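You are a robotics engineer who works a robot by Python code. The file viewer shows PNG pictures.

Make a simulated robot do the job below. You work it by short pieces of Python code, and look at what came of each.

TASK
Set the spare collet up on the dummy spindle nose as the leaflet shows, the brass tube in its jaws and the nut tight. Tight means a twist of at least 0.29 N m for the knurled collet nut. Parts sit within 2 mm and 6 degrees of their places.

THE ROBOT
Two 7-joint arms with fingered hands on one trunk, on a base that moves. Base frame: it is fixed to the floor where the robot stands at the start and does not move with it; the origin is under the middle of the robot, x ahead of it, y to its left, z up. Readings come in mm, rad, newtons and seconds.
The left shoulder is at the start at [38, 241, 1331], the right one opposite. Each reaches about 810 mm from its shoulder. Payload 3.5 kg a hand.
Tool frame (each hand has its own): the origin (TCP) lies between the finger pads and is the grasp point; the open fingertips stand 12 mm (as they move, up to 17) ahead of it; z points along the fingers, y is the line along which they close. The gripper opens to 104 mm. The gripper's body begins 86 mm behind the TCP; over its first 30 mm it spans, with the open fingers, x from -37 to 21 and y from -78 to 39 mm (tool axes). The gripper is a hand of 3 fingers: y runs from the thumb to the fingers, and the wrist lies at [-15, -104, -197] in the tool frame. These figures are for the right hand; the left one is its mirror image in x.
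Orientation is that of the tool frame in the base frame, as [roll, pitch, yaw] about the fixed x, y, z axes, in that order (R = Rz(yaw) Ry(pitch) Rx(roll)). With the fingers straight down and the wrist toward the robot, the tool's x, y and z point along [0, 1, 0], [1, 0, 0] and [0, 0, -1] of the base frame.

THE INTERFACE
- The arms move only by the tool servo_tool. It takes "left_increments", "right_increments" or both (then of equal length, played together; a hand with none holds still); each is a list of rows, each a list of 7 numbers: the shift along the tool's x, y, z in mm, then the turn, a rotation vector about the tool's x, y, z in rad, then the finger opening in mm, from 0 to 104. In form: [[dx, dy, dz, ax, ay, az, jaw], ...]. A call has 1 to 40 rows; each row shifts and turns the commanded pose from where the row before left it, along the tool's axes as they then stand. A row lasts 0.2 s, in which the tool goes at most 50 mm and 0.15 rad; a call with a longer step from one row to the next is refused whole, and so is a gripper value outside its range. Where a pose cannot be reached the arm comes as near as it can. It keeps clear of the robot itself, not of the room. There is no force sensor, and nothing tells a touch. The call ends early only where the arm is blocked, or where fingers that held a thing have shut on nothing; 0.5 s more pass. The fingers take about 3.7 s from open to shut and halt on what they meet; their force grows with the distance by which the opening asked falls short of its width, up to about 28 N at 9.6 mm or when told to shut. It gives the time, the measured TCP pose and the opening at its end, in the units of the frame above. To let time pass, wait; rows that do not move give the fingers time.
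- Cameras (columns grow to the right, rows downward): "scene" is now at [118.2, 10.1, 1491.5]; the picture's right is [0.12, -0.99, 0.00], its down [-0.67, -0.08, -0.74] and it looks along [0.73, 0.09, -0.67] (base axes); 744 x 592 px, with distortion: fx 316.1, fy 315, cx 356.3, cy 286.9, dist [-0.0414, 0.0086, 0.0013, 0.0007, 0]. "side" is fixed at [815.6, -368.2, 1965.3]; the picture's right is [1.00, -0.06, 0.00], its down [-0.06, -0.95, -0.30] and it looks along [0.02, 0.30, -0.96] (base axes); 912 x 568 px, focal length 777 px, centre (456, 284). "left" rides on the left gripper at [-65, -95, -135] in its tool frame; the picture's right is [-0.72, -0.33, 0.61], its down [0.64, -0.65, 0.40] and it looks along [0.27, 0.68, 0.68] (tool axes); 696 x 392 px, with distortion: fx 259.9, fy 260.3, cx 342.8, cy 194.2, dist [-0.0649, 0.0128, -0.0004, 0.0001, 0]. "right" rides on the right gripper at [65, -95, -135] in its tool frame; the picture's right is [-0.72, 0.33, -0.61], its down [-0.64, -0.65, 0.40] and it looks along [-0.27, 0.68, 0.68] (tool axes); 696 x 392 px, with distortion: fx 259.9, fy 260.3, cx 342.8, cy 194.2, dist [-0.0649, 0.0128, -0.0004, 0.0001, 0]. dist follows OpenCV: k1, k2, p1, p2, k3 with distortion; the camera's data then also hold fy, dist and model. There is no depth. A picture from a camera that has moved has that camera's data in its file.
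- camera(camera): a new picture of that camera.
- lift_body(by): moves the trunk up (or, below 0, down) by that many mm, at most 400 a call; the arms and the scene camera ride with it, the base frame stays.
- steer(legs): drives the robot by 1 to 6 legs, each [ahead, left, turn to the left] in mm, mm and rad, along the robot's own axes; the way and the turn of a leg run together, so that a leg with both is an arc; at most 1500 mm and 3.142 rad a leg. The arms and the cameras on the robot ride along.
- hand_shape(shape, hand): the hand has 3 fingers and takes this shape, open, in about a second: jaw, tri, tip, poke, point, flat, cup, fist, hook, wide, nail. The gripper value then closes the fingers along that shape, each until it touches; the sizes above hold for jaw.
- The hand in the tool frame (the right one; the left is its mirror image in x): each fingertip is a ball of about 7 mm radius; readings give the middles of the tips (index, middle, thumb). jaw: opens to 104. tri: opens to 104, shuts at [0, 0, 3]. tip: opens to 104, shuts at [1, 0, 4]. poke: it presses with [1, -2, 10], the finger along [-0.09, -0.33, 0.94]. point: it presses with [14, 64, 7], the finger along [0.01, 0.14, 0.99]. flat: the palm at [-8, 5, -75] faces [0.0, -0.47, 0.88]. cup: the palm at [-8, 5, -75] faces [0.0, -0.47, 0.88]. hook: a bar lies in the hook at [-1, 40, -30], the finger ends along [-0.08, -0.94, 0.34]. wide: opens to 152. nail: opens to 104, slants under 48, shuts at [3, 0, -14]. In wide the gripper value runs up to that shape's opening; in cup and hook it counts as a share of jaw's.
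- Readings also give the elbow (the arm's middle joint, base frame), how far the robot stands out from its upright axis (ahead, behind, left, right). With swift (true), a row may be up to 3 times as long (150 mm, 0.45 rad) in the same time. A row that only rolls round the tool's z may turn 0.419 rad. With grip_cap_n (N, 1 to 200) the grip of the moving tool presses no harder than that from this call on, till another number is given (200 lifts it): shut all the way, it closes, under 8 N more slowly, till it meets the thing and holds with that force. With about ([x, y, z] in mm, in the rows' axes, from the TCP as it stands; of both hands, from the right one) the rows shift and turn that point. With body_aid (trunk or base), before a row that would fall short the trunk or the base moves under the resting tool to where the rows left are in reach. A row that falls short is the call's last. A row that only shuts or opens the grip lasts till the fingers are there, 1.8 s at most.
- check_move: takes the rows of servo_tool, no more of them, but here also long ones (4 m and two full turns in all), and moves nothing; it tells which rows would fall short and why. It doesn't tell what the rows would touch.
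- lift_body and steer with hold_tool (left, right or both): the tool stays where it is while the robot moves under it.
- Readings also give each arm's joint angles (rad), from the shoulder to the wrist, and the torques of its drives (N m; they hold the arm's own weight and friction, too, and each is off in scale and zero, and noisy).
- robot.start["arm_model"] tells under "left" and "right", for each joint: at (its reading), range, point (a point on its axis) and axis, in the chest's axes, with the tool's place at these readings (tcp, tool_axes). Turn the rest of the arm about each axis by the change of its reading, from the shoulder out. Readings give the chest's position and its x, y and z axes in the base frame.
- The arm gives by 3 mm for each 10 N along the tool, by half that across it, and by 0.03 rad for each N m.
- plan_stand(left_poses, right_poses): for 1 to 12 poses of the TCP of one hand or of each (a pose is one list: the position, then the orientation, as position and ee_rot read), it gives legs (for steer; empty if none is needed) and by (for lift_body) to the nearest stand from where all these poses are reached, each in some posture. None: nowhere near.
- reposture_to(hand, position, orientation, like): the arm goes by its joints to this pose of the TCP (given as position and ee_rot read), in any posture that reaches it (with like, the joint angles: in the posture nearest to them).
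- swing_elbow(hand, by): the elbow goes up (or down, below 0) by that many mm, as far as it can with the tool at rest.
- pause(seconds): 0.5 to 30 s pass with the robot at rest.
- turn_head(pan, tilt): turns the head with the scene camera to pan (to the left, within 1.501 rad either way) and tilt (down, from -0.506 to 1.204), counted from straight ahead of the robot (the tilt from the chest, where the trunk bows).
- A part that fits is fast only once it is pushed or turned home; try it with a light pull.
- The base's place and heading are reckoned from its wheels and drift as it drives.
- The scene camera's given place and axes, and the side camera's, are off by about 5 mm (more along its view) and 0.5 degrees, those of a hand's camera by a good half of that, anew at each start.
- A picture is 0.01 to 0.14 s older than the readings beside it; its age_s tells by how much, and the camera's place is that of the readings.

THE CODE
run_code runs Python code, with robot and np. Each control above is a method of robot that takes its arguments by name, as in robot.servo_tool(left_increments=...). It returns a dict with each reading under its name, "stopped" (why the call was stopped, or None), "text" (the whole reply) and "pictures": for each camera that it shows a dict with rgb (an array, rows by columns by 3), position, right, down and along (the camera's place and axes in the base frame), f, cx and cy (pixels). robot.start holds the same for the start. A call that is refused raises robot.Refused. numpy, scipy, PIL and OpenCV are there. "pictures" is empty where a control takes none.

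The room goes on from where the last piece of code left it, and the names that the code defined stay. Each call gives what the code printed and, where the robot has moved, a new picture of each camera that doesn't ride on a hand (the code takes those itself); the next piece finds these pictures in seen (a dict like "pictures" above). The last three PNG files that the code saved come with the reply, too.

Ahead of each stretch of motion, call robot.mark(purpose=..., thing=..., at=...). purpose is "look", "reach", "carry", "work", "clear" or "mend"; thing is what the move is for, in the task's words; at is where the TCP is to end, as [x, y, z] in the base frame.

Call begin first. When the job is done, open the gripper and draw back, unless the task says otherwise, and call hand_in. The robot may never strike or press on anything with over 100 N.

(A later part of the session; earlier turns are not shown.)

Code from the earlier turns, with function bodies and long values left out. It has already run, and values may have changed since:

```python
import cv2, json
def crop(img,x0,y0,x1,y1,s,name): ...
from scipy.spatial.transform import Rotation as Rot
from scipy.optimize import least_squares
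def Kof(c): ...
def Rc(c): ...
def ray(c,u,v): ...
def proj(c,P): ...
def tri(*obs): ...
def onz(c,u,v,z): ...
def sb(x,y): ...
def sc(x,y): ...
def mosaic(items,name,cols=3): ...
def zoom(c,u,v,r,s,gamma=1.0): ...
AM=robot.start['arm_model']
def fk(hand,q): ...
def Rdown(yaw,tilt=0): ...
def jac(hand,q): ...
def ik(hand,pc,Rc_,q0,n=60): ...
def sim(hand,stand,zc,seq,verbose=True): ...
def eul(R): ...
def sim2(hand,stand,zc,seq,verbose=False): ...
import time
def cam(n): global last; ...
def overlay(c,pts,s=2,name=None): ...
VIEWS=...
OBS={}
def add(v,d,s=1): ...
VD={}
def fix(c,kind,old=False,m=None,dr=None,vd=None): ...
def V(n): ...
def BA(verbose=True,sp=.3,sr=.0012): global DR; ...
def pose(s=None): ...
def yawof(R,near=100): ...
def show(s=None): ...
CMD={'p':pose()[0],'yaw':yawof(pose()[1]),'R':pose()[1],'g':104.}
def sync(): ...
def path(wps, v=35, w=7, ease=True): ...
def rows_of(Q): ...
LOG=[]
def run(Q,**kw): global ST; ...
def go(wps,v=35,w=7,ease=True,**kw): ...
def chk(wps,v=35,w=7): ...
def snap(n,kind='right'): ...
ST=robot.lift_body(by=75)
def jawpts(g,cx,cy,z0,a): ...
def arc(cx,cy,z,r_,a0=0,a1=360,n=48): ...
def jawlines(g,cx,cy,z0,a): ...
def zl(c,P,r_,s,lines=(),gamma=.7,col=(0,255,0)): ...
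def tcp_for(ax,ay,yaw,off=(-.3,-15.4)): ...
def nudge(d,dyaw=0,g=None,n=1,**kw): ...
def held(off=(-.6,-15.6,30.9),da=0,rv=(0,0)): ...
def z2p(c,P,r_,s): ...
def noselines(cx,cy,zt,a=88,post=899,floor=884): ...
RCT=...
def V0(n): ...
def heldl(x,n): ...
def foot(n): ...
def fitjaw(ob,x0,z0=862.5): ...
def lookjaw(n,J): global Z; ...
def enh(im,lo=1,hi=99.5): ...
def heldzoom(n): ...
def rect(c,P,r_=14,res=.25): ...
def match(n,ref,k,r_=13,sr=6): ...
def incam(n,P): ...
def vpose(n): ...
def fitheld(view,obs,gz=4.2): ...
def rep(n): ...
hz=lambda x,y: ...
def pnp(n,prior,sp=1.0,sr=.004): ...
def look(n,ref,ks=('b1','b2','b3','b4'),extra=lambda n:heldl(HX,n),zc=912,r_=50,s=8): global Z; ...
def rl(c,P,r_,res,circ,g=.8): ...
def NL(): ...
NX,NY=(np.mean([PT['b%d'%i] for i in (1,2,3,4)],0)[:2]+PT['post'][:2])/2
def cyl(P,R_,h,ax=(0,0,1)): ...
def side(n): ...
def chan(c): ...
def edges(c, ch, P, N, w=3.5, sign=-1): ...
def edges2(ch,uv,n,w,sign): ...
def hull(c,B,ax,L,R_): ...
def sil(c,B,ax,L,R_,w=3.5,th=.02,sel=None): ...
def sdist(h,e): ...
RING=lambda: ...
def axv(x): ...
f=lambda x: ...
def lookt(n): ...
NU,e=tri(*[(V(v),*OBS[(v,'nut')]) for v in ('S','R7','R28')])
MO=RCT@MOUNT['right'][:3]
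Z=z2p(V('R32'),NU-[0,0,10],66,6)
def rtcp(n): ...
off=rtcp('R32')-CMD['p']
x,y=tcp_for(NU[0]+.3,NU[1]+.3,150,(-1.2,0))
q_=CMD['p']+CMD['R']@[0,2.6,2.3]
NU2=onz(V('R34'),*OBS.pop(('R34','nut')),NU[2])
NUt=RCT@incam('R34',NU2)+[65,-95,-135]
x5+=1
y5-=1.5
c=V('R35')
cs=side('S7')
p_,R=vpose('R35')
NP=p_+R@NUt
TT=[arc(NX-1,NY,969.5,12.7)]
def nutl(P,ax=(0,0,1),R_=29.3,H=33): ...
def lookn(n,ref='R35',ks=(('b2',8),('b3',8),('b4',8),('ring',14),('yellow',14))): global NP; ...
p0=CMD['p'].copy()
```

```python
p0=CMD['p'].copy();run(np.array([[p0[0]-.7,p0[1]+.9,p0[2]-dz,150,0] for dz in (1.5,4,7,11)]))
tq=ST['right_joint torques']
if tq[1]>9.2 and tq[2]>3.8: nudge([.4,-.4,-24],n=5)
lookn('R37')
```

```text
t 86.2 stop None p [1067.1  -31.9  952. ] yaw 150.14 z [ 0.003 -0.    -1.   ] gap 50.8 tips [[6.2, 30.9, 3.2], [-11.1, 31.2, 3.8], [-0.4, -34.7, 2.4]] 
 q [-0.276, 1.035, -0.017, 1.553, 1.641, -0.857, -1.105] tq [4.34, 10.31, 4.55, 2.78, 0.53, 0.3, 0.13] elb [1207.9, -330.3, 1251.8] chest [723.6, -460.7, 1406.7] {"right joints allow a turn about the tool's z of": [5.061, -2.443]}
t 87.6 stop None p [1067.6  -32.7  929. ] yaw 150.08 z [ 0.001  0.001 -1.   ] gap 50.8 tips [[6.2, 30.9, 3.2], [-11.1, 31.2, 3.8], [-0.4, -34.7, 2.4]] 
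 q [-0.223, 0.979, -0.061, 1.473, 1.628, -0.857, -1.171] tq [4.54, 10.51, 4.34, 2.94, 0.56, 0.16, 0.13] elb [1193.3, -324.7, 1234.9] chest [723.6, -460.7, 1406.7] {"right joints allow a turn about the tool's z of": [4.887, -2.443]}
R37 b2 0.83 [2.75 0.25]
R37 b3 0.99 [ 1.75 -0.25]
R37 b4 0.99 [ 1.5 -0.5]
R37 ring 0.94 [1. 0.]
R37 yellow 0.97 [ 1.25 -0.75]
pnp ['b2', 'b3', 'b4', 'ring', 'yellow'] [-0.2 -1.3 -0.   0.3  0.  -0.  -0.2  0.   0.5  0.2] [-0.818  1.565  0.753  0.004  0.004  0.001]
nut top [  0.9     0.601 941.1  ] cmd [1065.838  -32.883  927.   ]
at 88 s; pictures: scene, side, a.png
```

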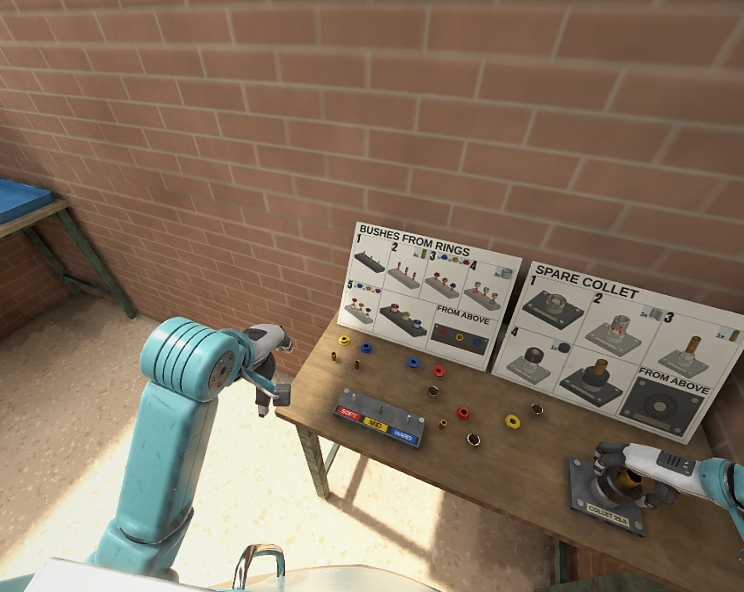

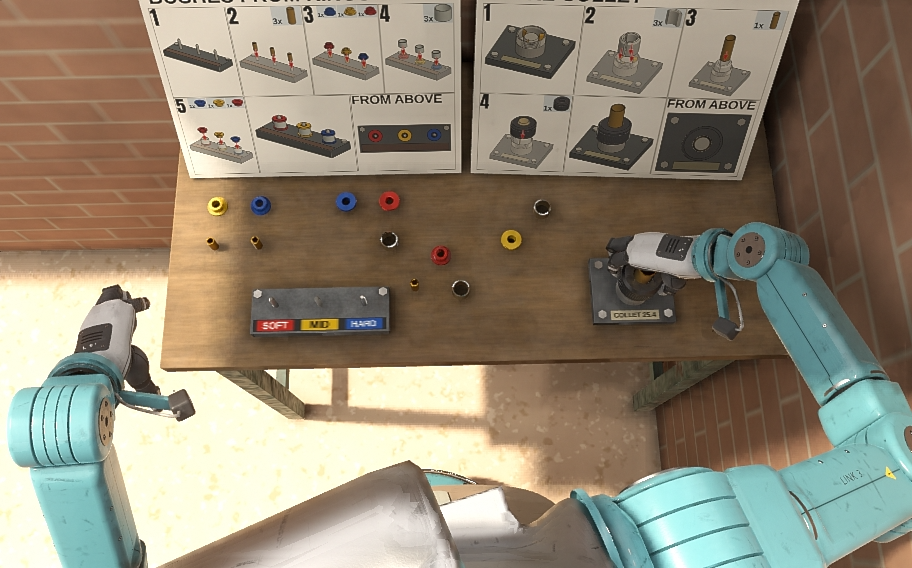

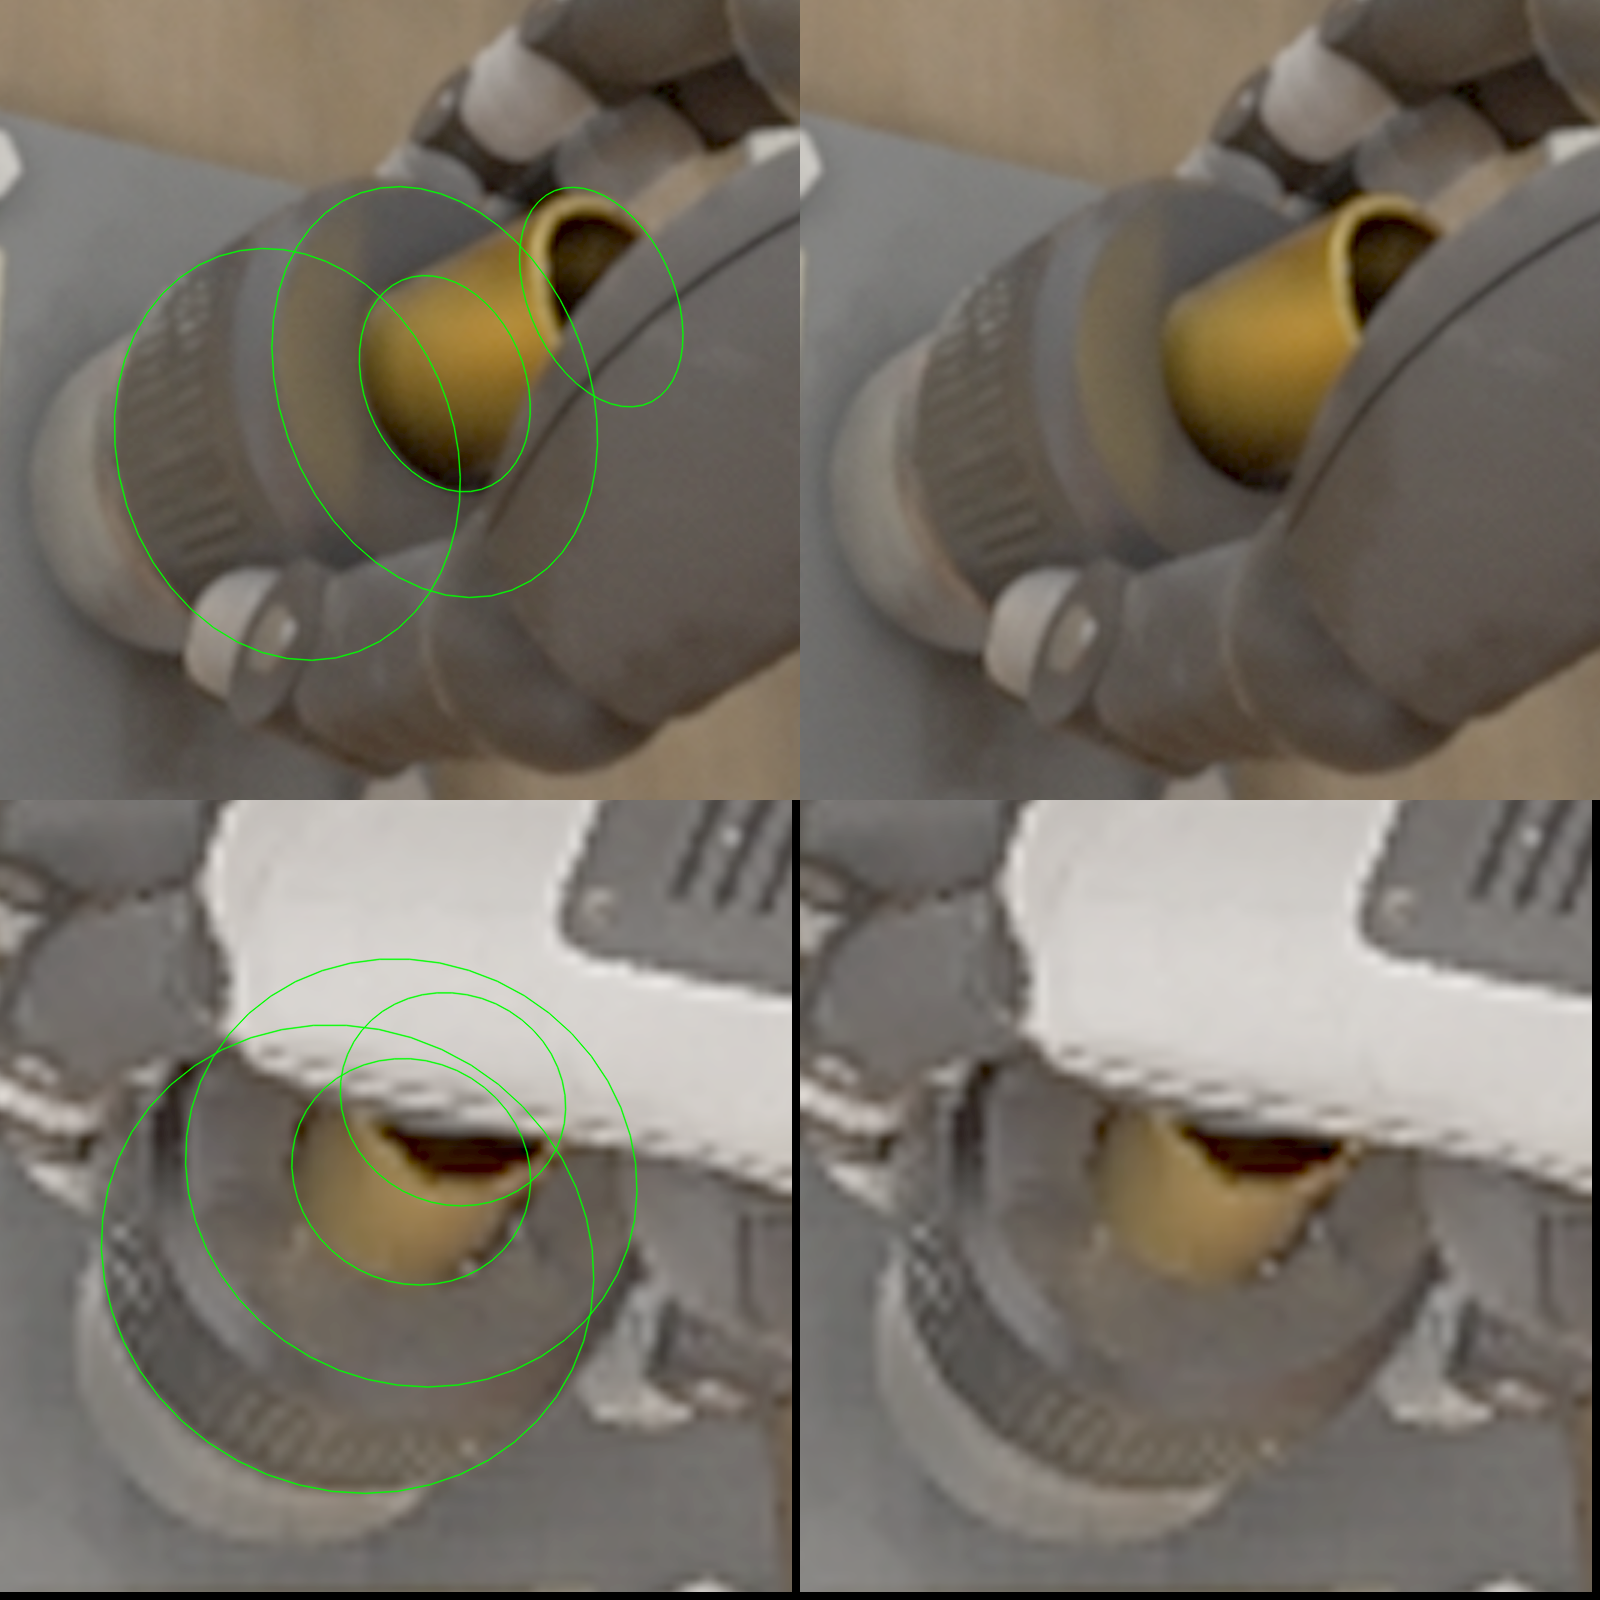

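```python
nudge([-.9,-.6,-5],n=3)
for i in range(2):
    tq=ST['right_joint torques']
    if tq[1]>9.4 and tq[2]>3.7: nudge([0,0,-2.5],n=1)
lookn('R38','R37',(('b3',8),('b4',8),('ring',14),('yellow',14)))
def unwrap(n,R_=25.3,z0=884,z1=910):
    c=V(n);d=c['position']-[NX,NY,0];a0=np.arctan2(d[1],d[0]);A,Zz=np.meshgrid(a0+np.linspace(-1.3,1.3,780),np.linspace(z1,z0,312))
    uv=proj(c,np.stack([NX+R_*np.cos(A.ravel()),NY+R_*np.sin(A.ravel()),Zz.ravel()],1)).astype(np.float32)
    return enh(cv2.remap(np.ascontiguousarray(c['rgb']),uv[:,0].reshape(A.shape),uv[:,1].reshape(A.shape),cv2.INTER_CUBIC))
mosaic([unwrap(n) for n in ('R7','R9','R10','R14','R16','R17','R24','R31')],'b.png',2)
```

```text
t 88.5 stop None p [1066.6  -33.3  923.6] yaw 150.08 z [ 0.    -0.001 -1.   ] gap 49.9 tips [[6.2, 30.9, 3.2], [-11.1, 31.2, 3.8], [0.4, -35.8, 3.1]] 
 q [-0.215, 0.969, -0.07, 1.461, 1.627, -0.857, -1.18] tq [4.77, 10.78, 5.3, 3.15, 0.56, 0.87, 0.06] elb [1192.2, -325.2, 1234.2] chest [723.7, -461.0, 1406.6] {"right joints allow a turn about the tool's z of": [4.712, -2.269]}
t 89.0 stop None p [1065.7  -33.1  924.4] yaw 150.08 z [-0.001  0.002 -1.   ] gap 49.9 tips [[6.2, 30.9, 3.2], [-11.1, 31.2, 3.8], [0.4, -35.8, 3.1]] 
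 q [-0.211, 0.965, -0.07, 1.456, 1.627, -0.855, -1.185] tq [4.58, 9.54, 3.85, 2.29, 0.18, 0.79, 0.01] elb [1188.7, -325.3, 1232.6] chest [723.8, -461.3, 1407.2] {"right joints allow a turn about the tool's z of": [4.712, -2.269]}
t 89.3 stop None p [1065.3  -32.8  924. ] yaw 150.02 z [-0.001  0.004 -1.   ] gap 50.5 tips [[6.0, 29.5, 4.2], [-10.9, 30.4, 4.4], [-0.5, -36.8, 3.4]] 
 q [-0.208, 0.963, -0.072, 1.454, 1.625, -0.855, -1.185] tq [4.0, 9.33, 3.21, 2.25, 0.06, 0.88, 0.08] elb [1191.3, -326.8, 1229.1] chest [723.7, -461.5, 1407.2] {"right joints allow a turn about the tool's z of": [4.712, -2.269]}
R38 b3 0.99 [ 1.  -0.5]
R38 b4 0.99 [ 1.5  -0.25]
R38 ring 0.9 [ 3.   -0.75]
R38 yellow 0.96 [ 2.25 -1.  ]
pnp ['b3', 'b4', 'ring', 'yellow'] [ 0.1  0.  -0.2 -0.2 -0.2 -0.   0.3  0.2] [-0.463  0.587  0.394  0.005  0.005  0.   ]
nut top [ -0.49    0.107 935.249] cmd [1064.938  -33.483  917.   ]
at 89 s; pictures: scene, side, a.png, b.png
```

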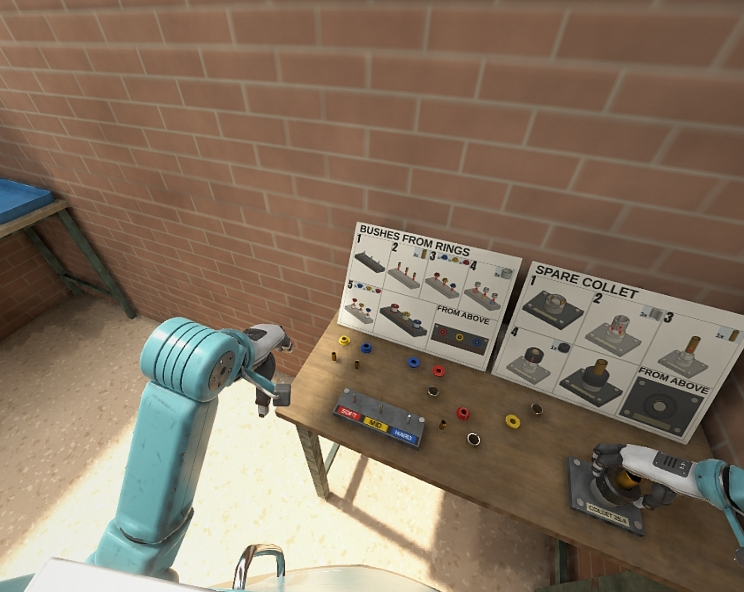

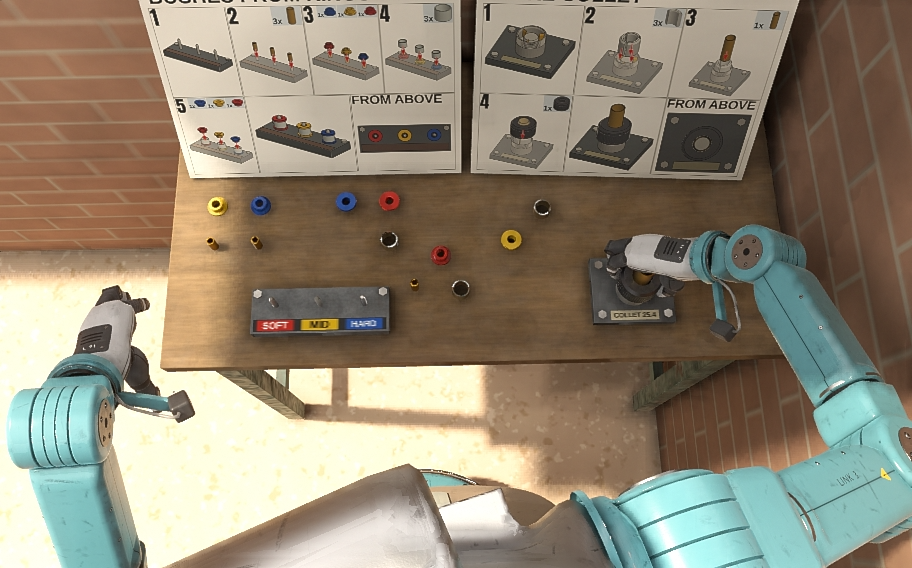

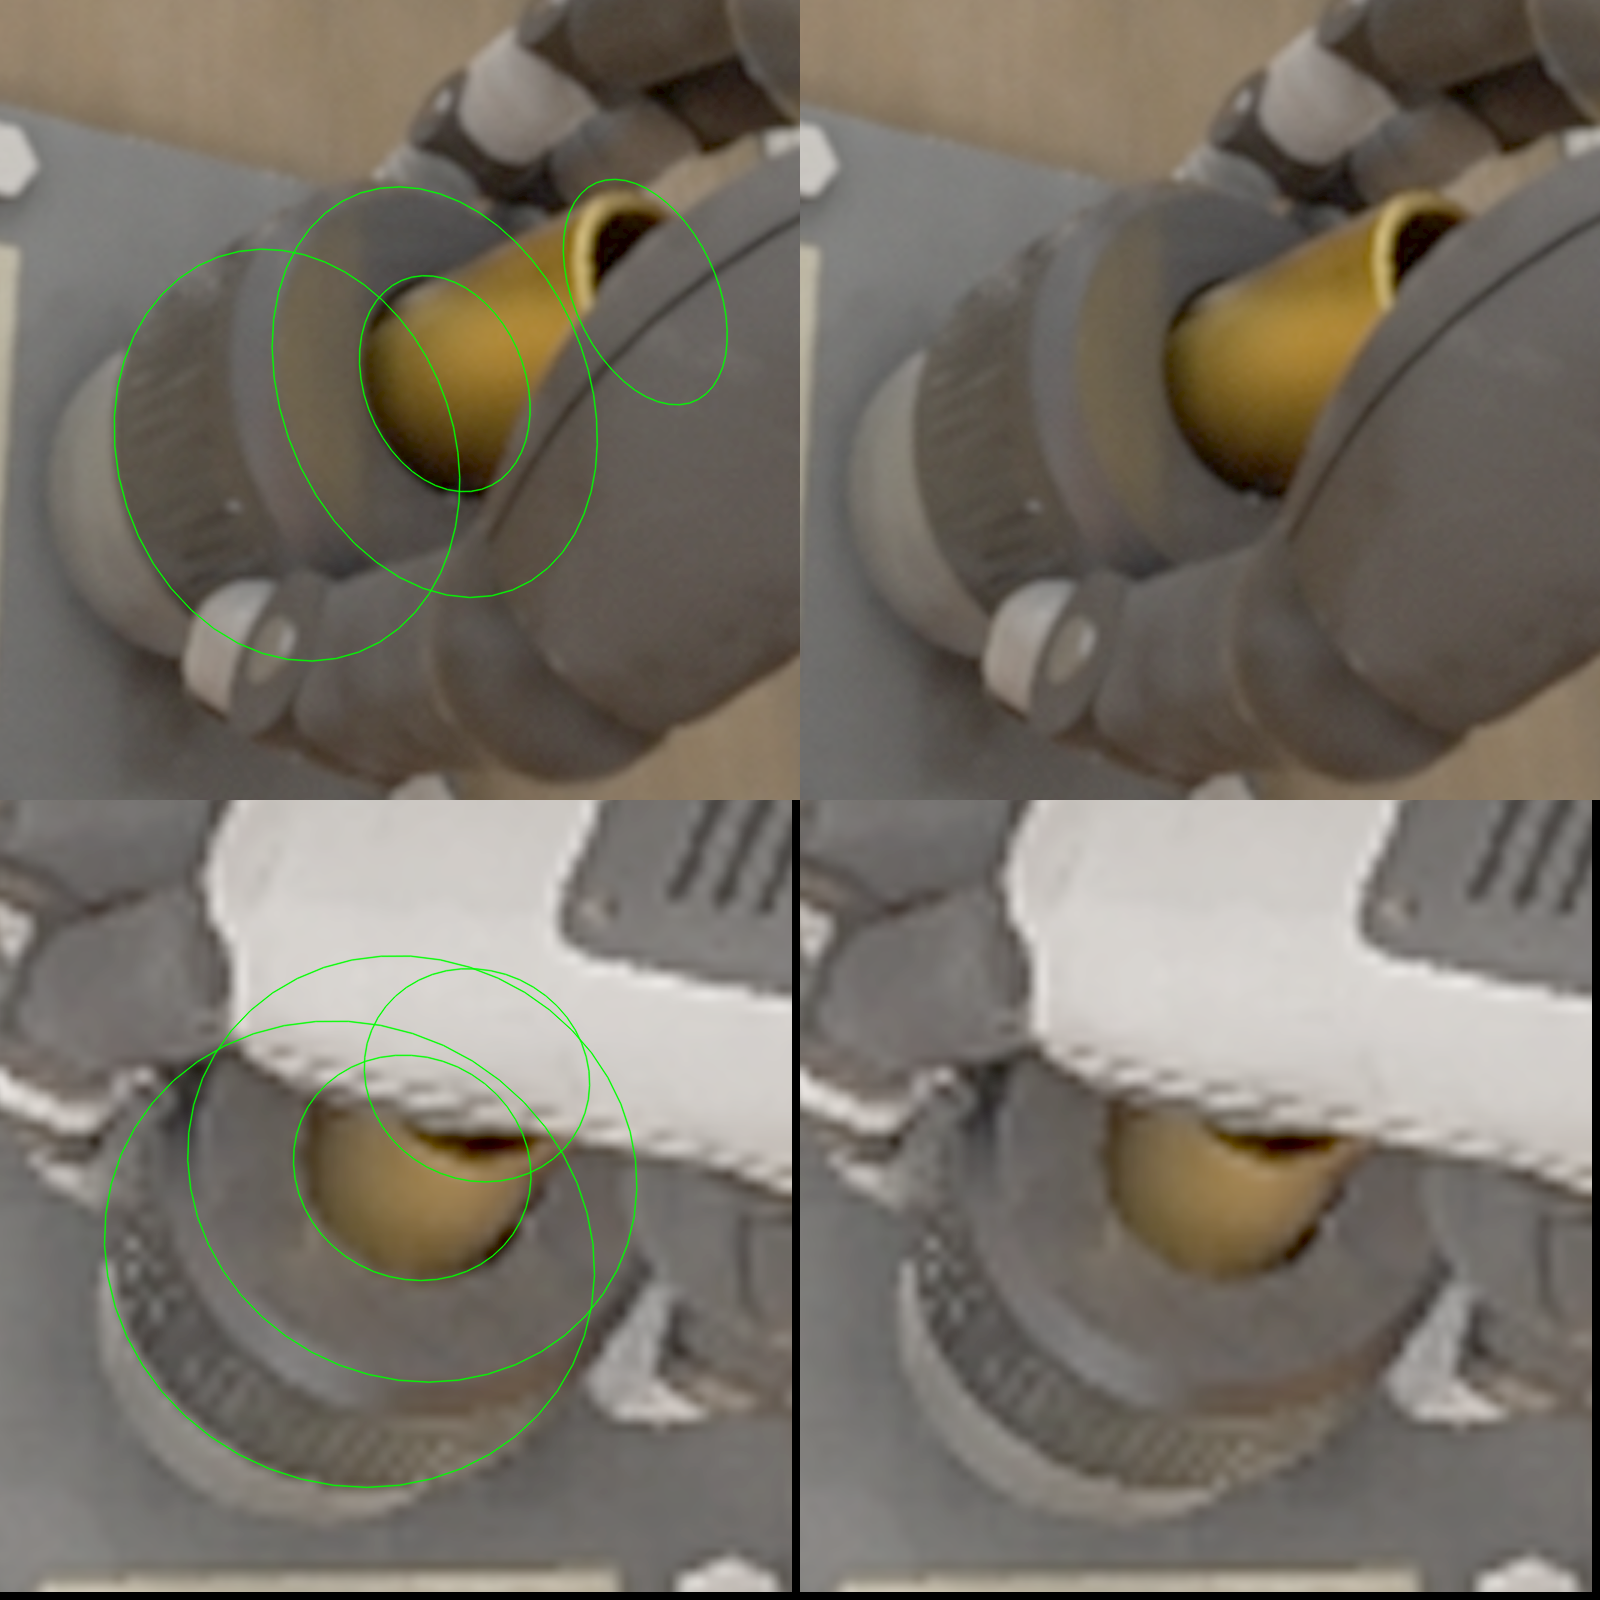

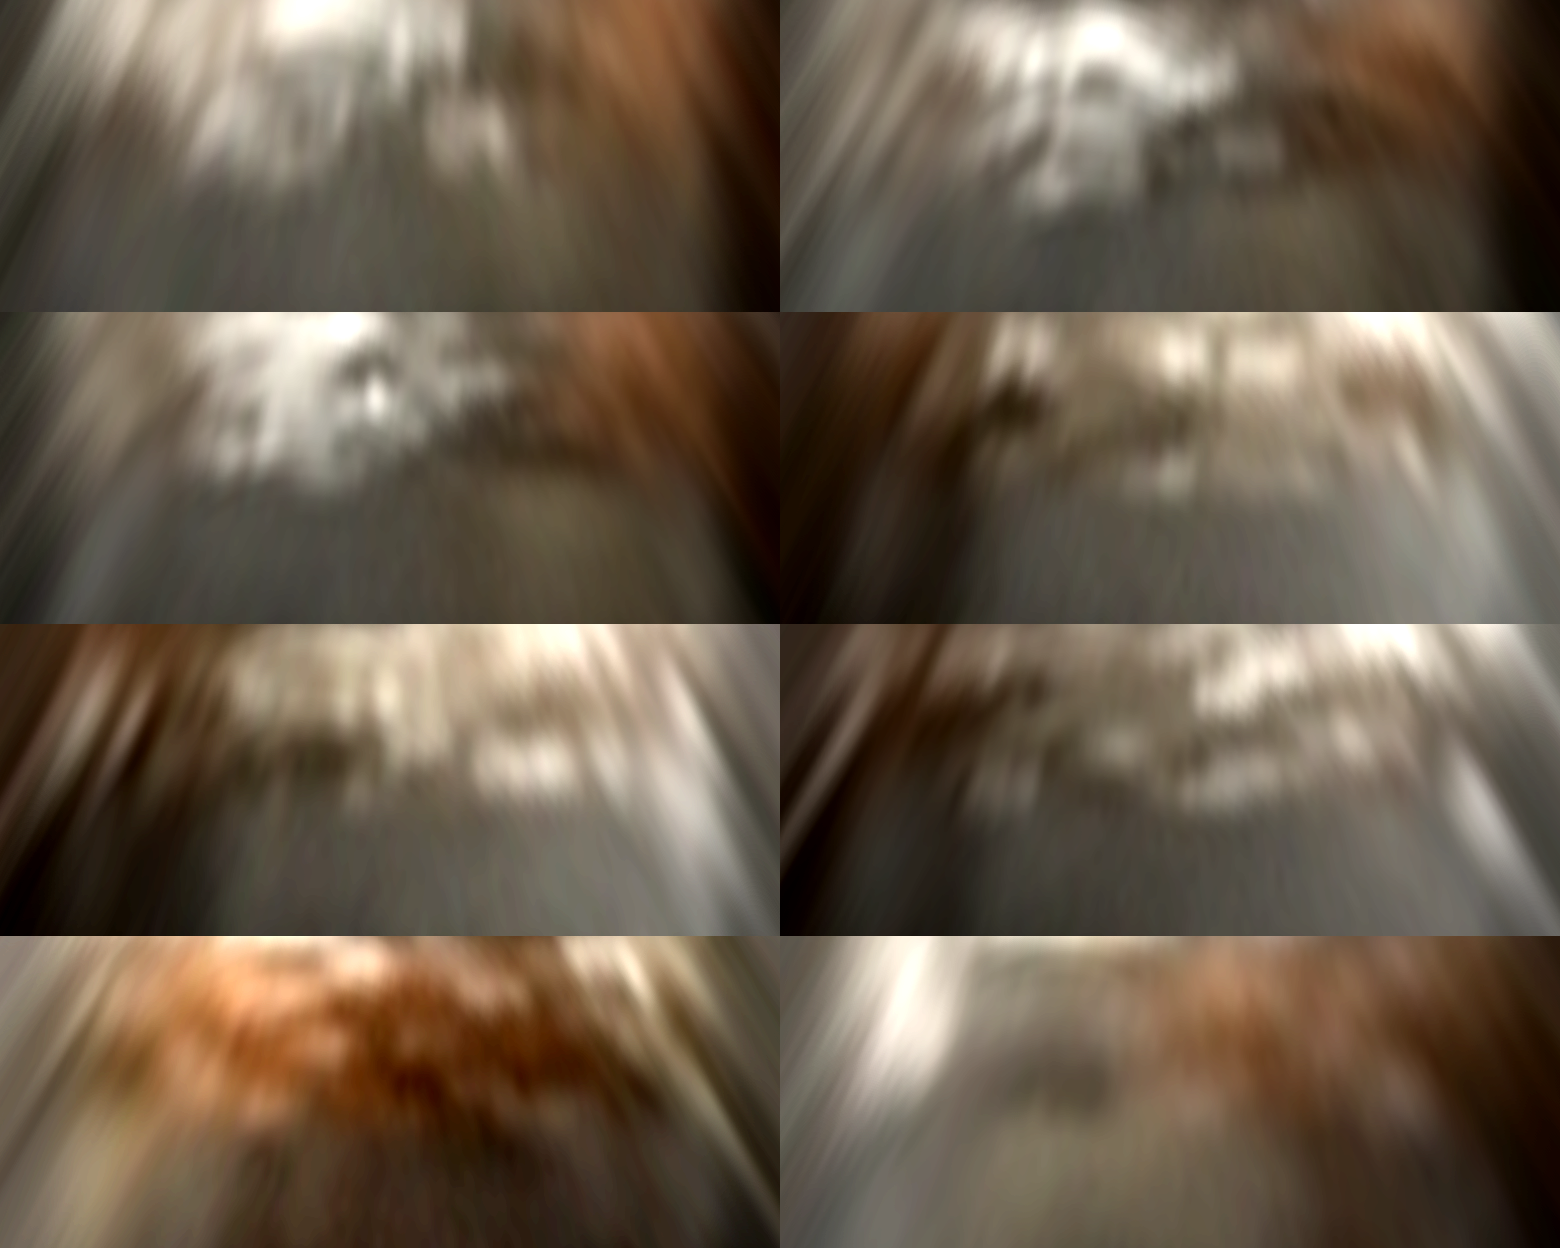

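```python
def frames(q):
    m=AM['right'];T=np.eye(3);Rs=[]
    for i in range(7):
        a=np.array(m['axis'][i]);T=T@Rot.from_rotvec(a/np.linalg.norm(a)*(q[i]-m['at'][i])).as_matrix();Rs.append(T)
    return Rs
def greg(s):
    q=s['right_joint angles'];_,_,pts,axs=fk('right',q);up=np.array(s['chest axes'])[:,2];Rs=frames(q);Y=np.zeros((7,21))
    for j in range(7):
        for i in range(j,7): Y[j,3*i:3*i+3]=np.cross(Rs[i].T,up)@axs[j]
    return Y
def Jw(s):
    p_,R,pts,J=jac('right',s['right_joint angles']);A=np.array(s['chest axes']).T;return np.vstack([A@J[:3]/1000,A@J[3:]])
bad=(22.4,36.1,36.7,72.9)
free=[s_ for c_,s_ in LOG if s_['time_s']<88 and s_['time_s'] not in bad]
Ys=np.array([greg(s_) for s_ in free]);Tq=np.array([s_['right_joint torques'] for s_ in free]);Wn=np.array([Jw(s_)[2]*(s_['time_s']>82) for s_ in free]);sg=np.array([.35,.35,.2,.2,.06,.08,.035])
f=lambda x:np.r_[(((Ys@x[:21]+Wn*x[35])*(1+x[21:28])+x[28:35]-Tq)/sg).ravel(),x[:21]*.02,x[21:28]/.05,x[28:35]/(sg*3)]
s=least_squares(f,np.zeros(36));GX=s.x;res=s.fun[:Tq.size].reshape(Tq.shape)*sg;print(res.std(0),'nut weight',GX[35],GX[21:35]);SG=res.std(0)*1.1
def wrench(s_=None):
    s_=s_ or ST;t=(np.array(s_['right_joint torques'])-GX[28:35])/(1+GX[21:28])-greg(s_)@GX[:21];A=Jw(s_).T/SG[:,None]
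    w=np.linalg.lstsq(A,t/SG,rcond=None)[0];return w,np.sqrt(np.diag(np.linalg.inv(A.T@A)))
for c_,s_ in LOG[-5:]: print(s_['time_s'],*wrench(s_))
def nutxy(yaw,ctr=(-1.1,-1.8)):
    o=[np.interp(yaw,[-31,89,150,209],v) for v in ([0,-.3,1.2,.4],[.7,.8,.6,1.3])];return tcp_for(NX,NY,yaw,ctr)-o
TRIM=np.zeros(2)
def turnQ(y1,z1,g=None,w=7.5):
    y0=CMD['yaw'];z0=CMD['p'][2];g=CMD['g'] if g is None else g;n=int(np.ceil(abs(y1-y0)/w));e0=CMD['p'][:2]-nutxy(y0)-TRIM;Q=[]
    for i in range(1,n+1):
        t=i/n;yw=y0+(y1-y0)*t;Q.append([*(nutxy(yw)+TRIM+e0*max(0,1-i/min(n,4))),z0+(z1-z0)*t,yw,g])
    return np.array(Q)
def state():
    w,e=wrench();print(' >> F',w[:3].round(1),'M',w[3:].round(2),'+-%.2f'%e[5],'yaw lag %.2f'%(yawof(pose()[1],CMD['yaw'])-CMD['yaw']),'dp',pose()[0]-CMD['p']);return w
robot.mark(purpose='work',thing='knurled collet nut',at=[NX,NY,918])
run(turnQ(110,917.5));state()
snap('R39');mosaic([zoom(VIEWS[n][0],325,250,95,4,.55) for n in ('R38','R39')],'a.png',2)
```

```text
[0.306 0.316 0.149 0.176 0.047 0.062 0.033] nut weight 1.9850572865875176 [-0.013  0.104 -0.158  0.003 -0.021  0.046  0.001  0.167 -0.615  0.201  0.123  0.061 -0.046  0.075]
86.2 [-0.225  1.878  0.538 -0.265  0.103  0.163] [0.714 2.243 1.225 0.409 0.195 0.225]
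87.6 [-0.035  2.468  0.559 -0.452  0.156  0.281] [0.666 2.077 1.234 0.377 0.205 0.214]
88.5 [ 0.705 -1.384  3.701  0.817  0.011 -0.389] [0.661 2.048 1.239 0.372 0.207 0.213]
89.0 [-0.829  6.093 -5.314 -0.443  0.123  0.266] [0.659 2.043 1.235 0.369 0.207 0.213]
89.3 [-2.326  4.597 -6.433 -0.133 -0.271 -0.091] [0.658 2.039 1.233 0.369 0.207 0.213]
t 90.9 stop None p [1067.9  -30.5  922.2] yaw 110.09 z [-0.004  0.005 -1.   ] gap 50.5 tips [[6.0, 29.5, 4.2], [-9.9, 30.3, 3.9], [1.5, -37.3, 3.1]] 
 q [-0.417, 0.82, 0.091, 1.731, 0.841, -0.658, -0.051] tq [1.45, 7.95, 3.65, 2.42, -0.3, 0.63, 0.07] elb [1182.7, -380.3, 1214.2] chest [723.4, -461.4, 1407.1] {"right joints allow a turn about the tool's z of": [4.014, -2.967]}
 >> F [ 1.6 -0.8 -3.1] M [ 0.62  0.03 -0.17] +-0.13 yaw lag 0.09 dp [1.266 1.572 4.7  ]
at 91 s; pictures: scene, side, a.png
```

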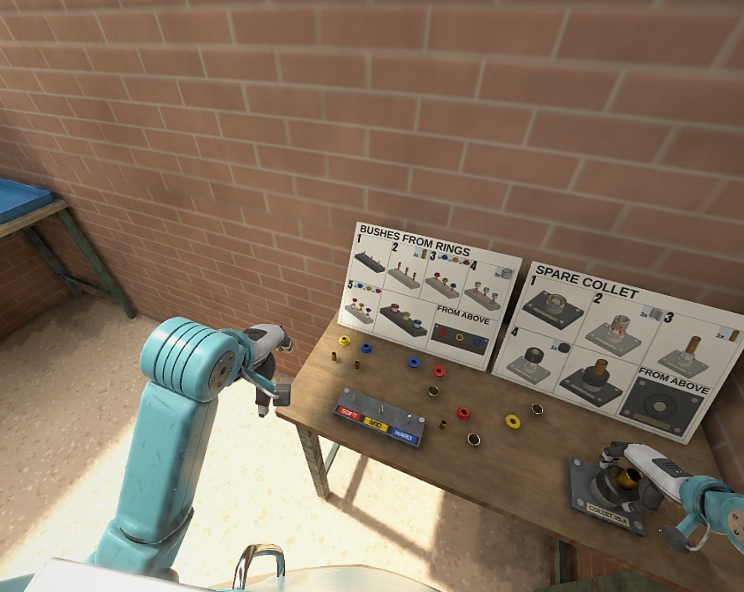

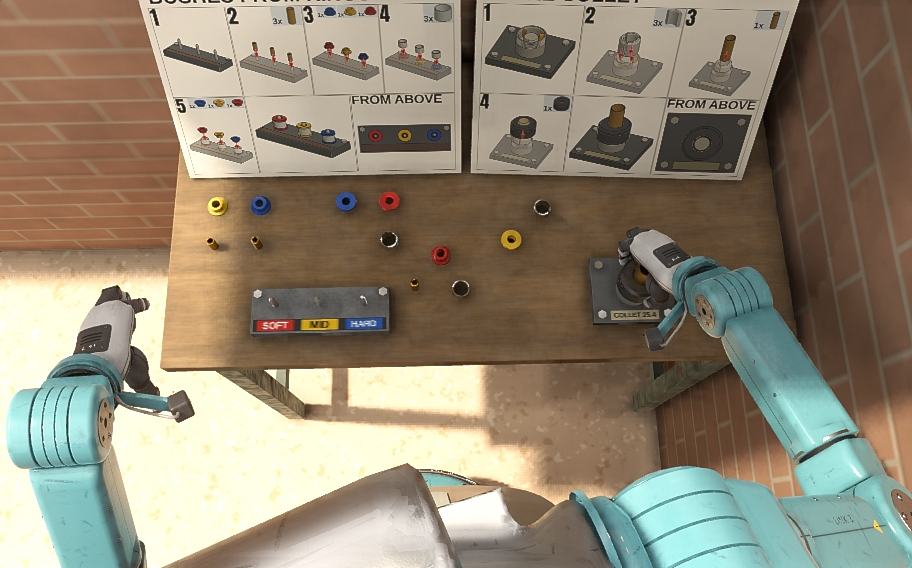

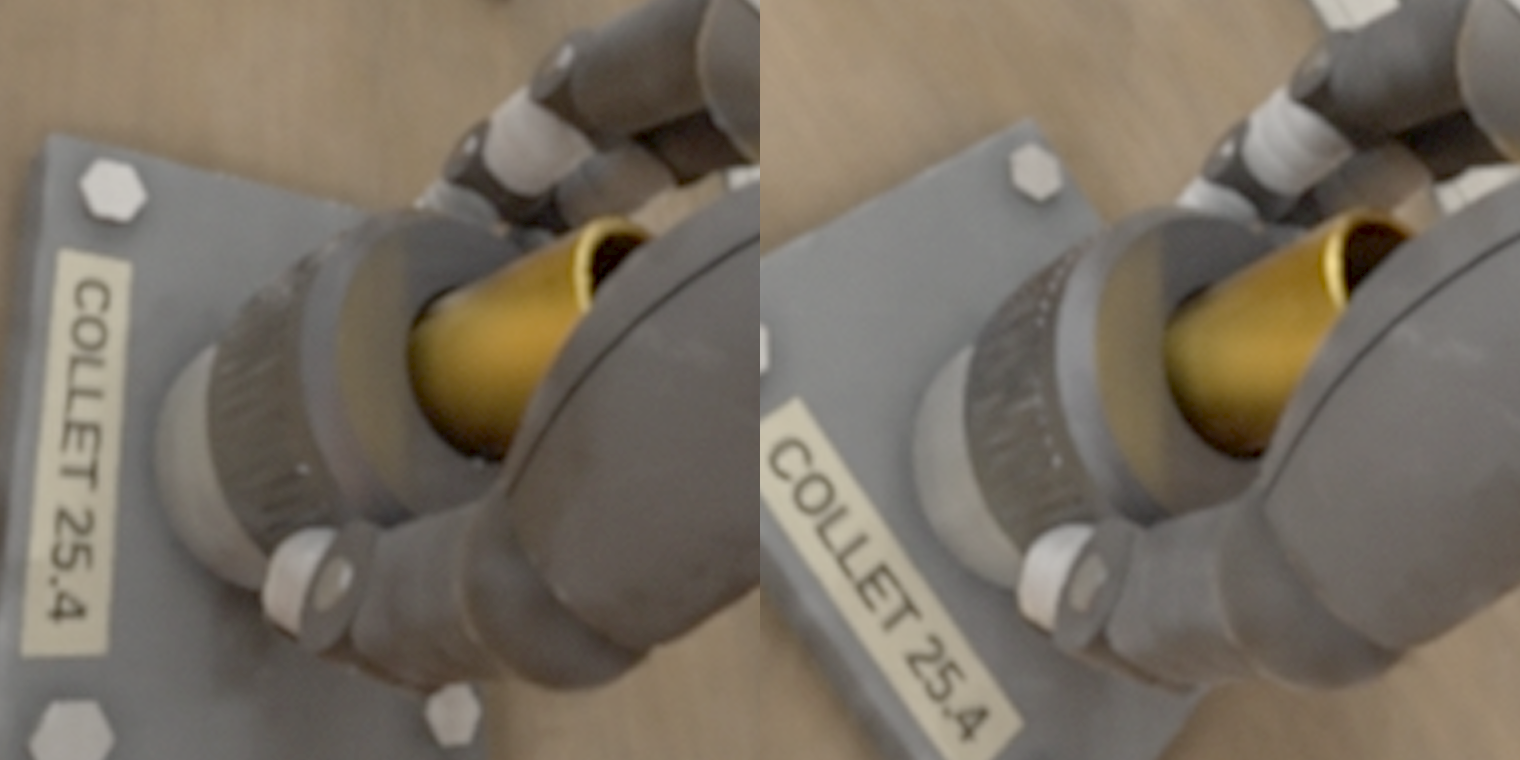

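```python
ims=[]
for yw in (75,40,5,-25):
    z=min(CMD['p'][2],pose()[0][2]-4.5)-.3
    run(turnQ(yw,z));w=state();n='T%d'%len(LOG);snap(n);ims.append(zoom(VIEWS[n][0],325,250,95,4,.55))
    if ST['stopped'] or w[5]<-.4 or yawof(pose()[1],yw)-yw>.6 or ST['right_joint torques'][6]>.4: break
mosaic(ims,'a.png',2)
```

```text
t 92.2 stop None p [1067.5  -28.4  921.9] yaw 74.95 z [-0.003  0.001 -1.   ] gap 50.4 tips [[6.0, 29.5, 4.2], [-9.9, 30.3, 3.9], [0.7, -35.9, 3.1]] 
 q [-0.325, 0.396, 0.251, 1.866, 0.162, -1.011, 0.497] tq [1.13, 5.49, 2.61, 3.27, -0.42, 0.26, 0.11] elb [1088.0, -412.6, 1141.0] chest [722.6, -460.7, 1407.6] {"right joints allow a turn about the tool's z of": [3.491, -3.665]}
 >> F [ 2.2  0.8 -4.4] M [ 0.13  0.09 -0.01] +-0.10 yaw lag -0.05 dp [-0.668  3.021  4.7  ]
t 93.5 stop None p [1069.8  -30.   922.8] yaw 40.29 z [-0.     0.003 -1.   ] gap 50.4 tips [[6.0, 29.5, 4.2], [-9.9, 30.4, 4.9], [0.7, -35.9, 3.1]] 
 q [-0.166, 0.209, 0.216, 1.843, -0.298, -1.333, 1.016] tq [2.52, 2.79, 1.23, 3.78, -0.35, -0.08, 0.13] elb [1025.7, -387.9, 1113.1] chest [723.6, -458.9, 1408.2] {"right joints allow a turn about the tool's z of": [2.793, -1.396]}
 >> F [-0.5  0.8 -3.7] M [-0.21 -0.32 -0.29] +-0.12 yaw lag 0.29 dp [0.451 1.415 5.9  ]
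t 94.9 stop None p [1069.6  -29.9  921.3] yaw 5.17 z [ 0.006  0.004 -1.   ] gap 50.5 tips [[5.5, 31.0, 3.6], [-9.9, 30.4, 4.9], [0.7, -35.9, 3.1]] 
 q [0.03, 0.211, 0.119, 1.663, -0.445, -1.712, 1.557] tq [4.58, 1.74, 0.77, 3.33, 0.1, 0.22, 0.22] elb [1007.3, -332.3, 1112.0] chest [723.7, -459.3, 1407.9] {"right joints allow a turn about the tool's z of": [2.269, -1.92]}
 >> F [-1.1  3.  -6.5] M [-0.29 -0.2  -0.3 ] +-0.15 yaw lag 0.17 dp [-0.687  2.233  4.7  ]
t 96.2 stop None p [1070.8  -30.9  920.7] yaw -24.91 z [-0.001  0.004 -1.   ] gap 50.6 tips [[5.9, 31.4, 3.1], [-9.9, 30.4, 4.9], [-1.6, -36.4, 3.2]] 
 q [0.237, 0.11, 0.258, 1.433, -0.569, -1.901, 1.859] tq [5.89, 1.56, 0.51, 3.5, 0.04, 0.61, 0.21] elb [964.6, -282.1, 1119.5] chest [723.2, -461.4, 1406.2] {"right joints allow a turn about the tool's z of": [1.745, -2.443]}
 >> F [ 0.6  1.  -7.1] M [ 0.36 -0.05  0.12] +-0.16 yaw lag 0.09 dp [0.189 2.224 4.4  ]
at 96 s; pictures: scene, side, a.png
```

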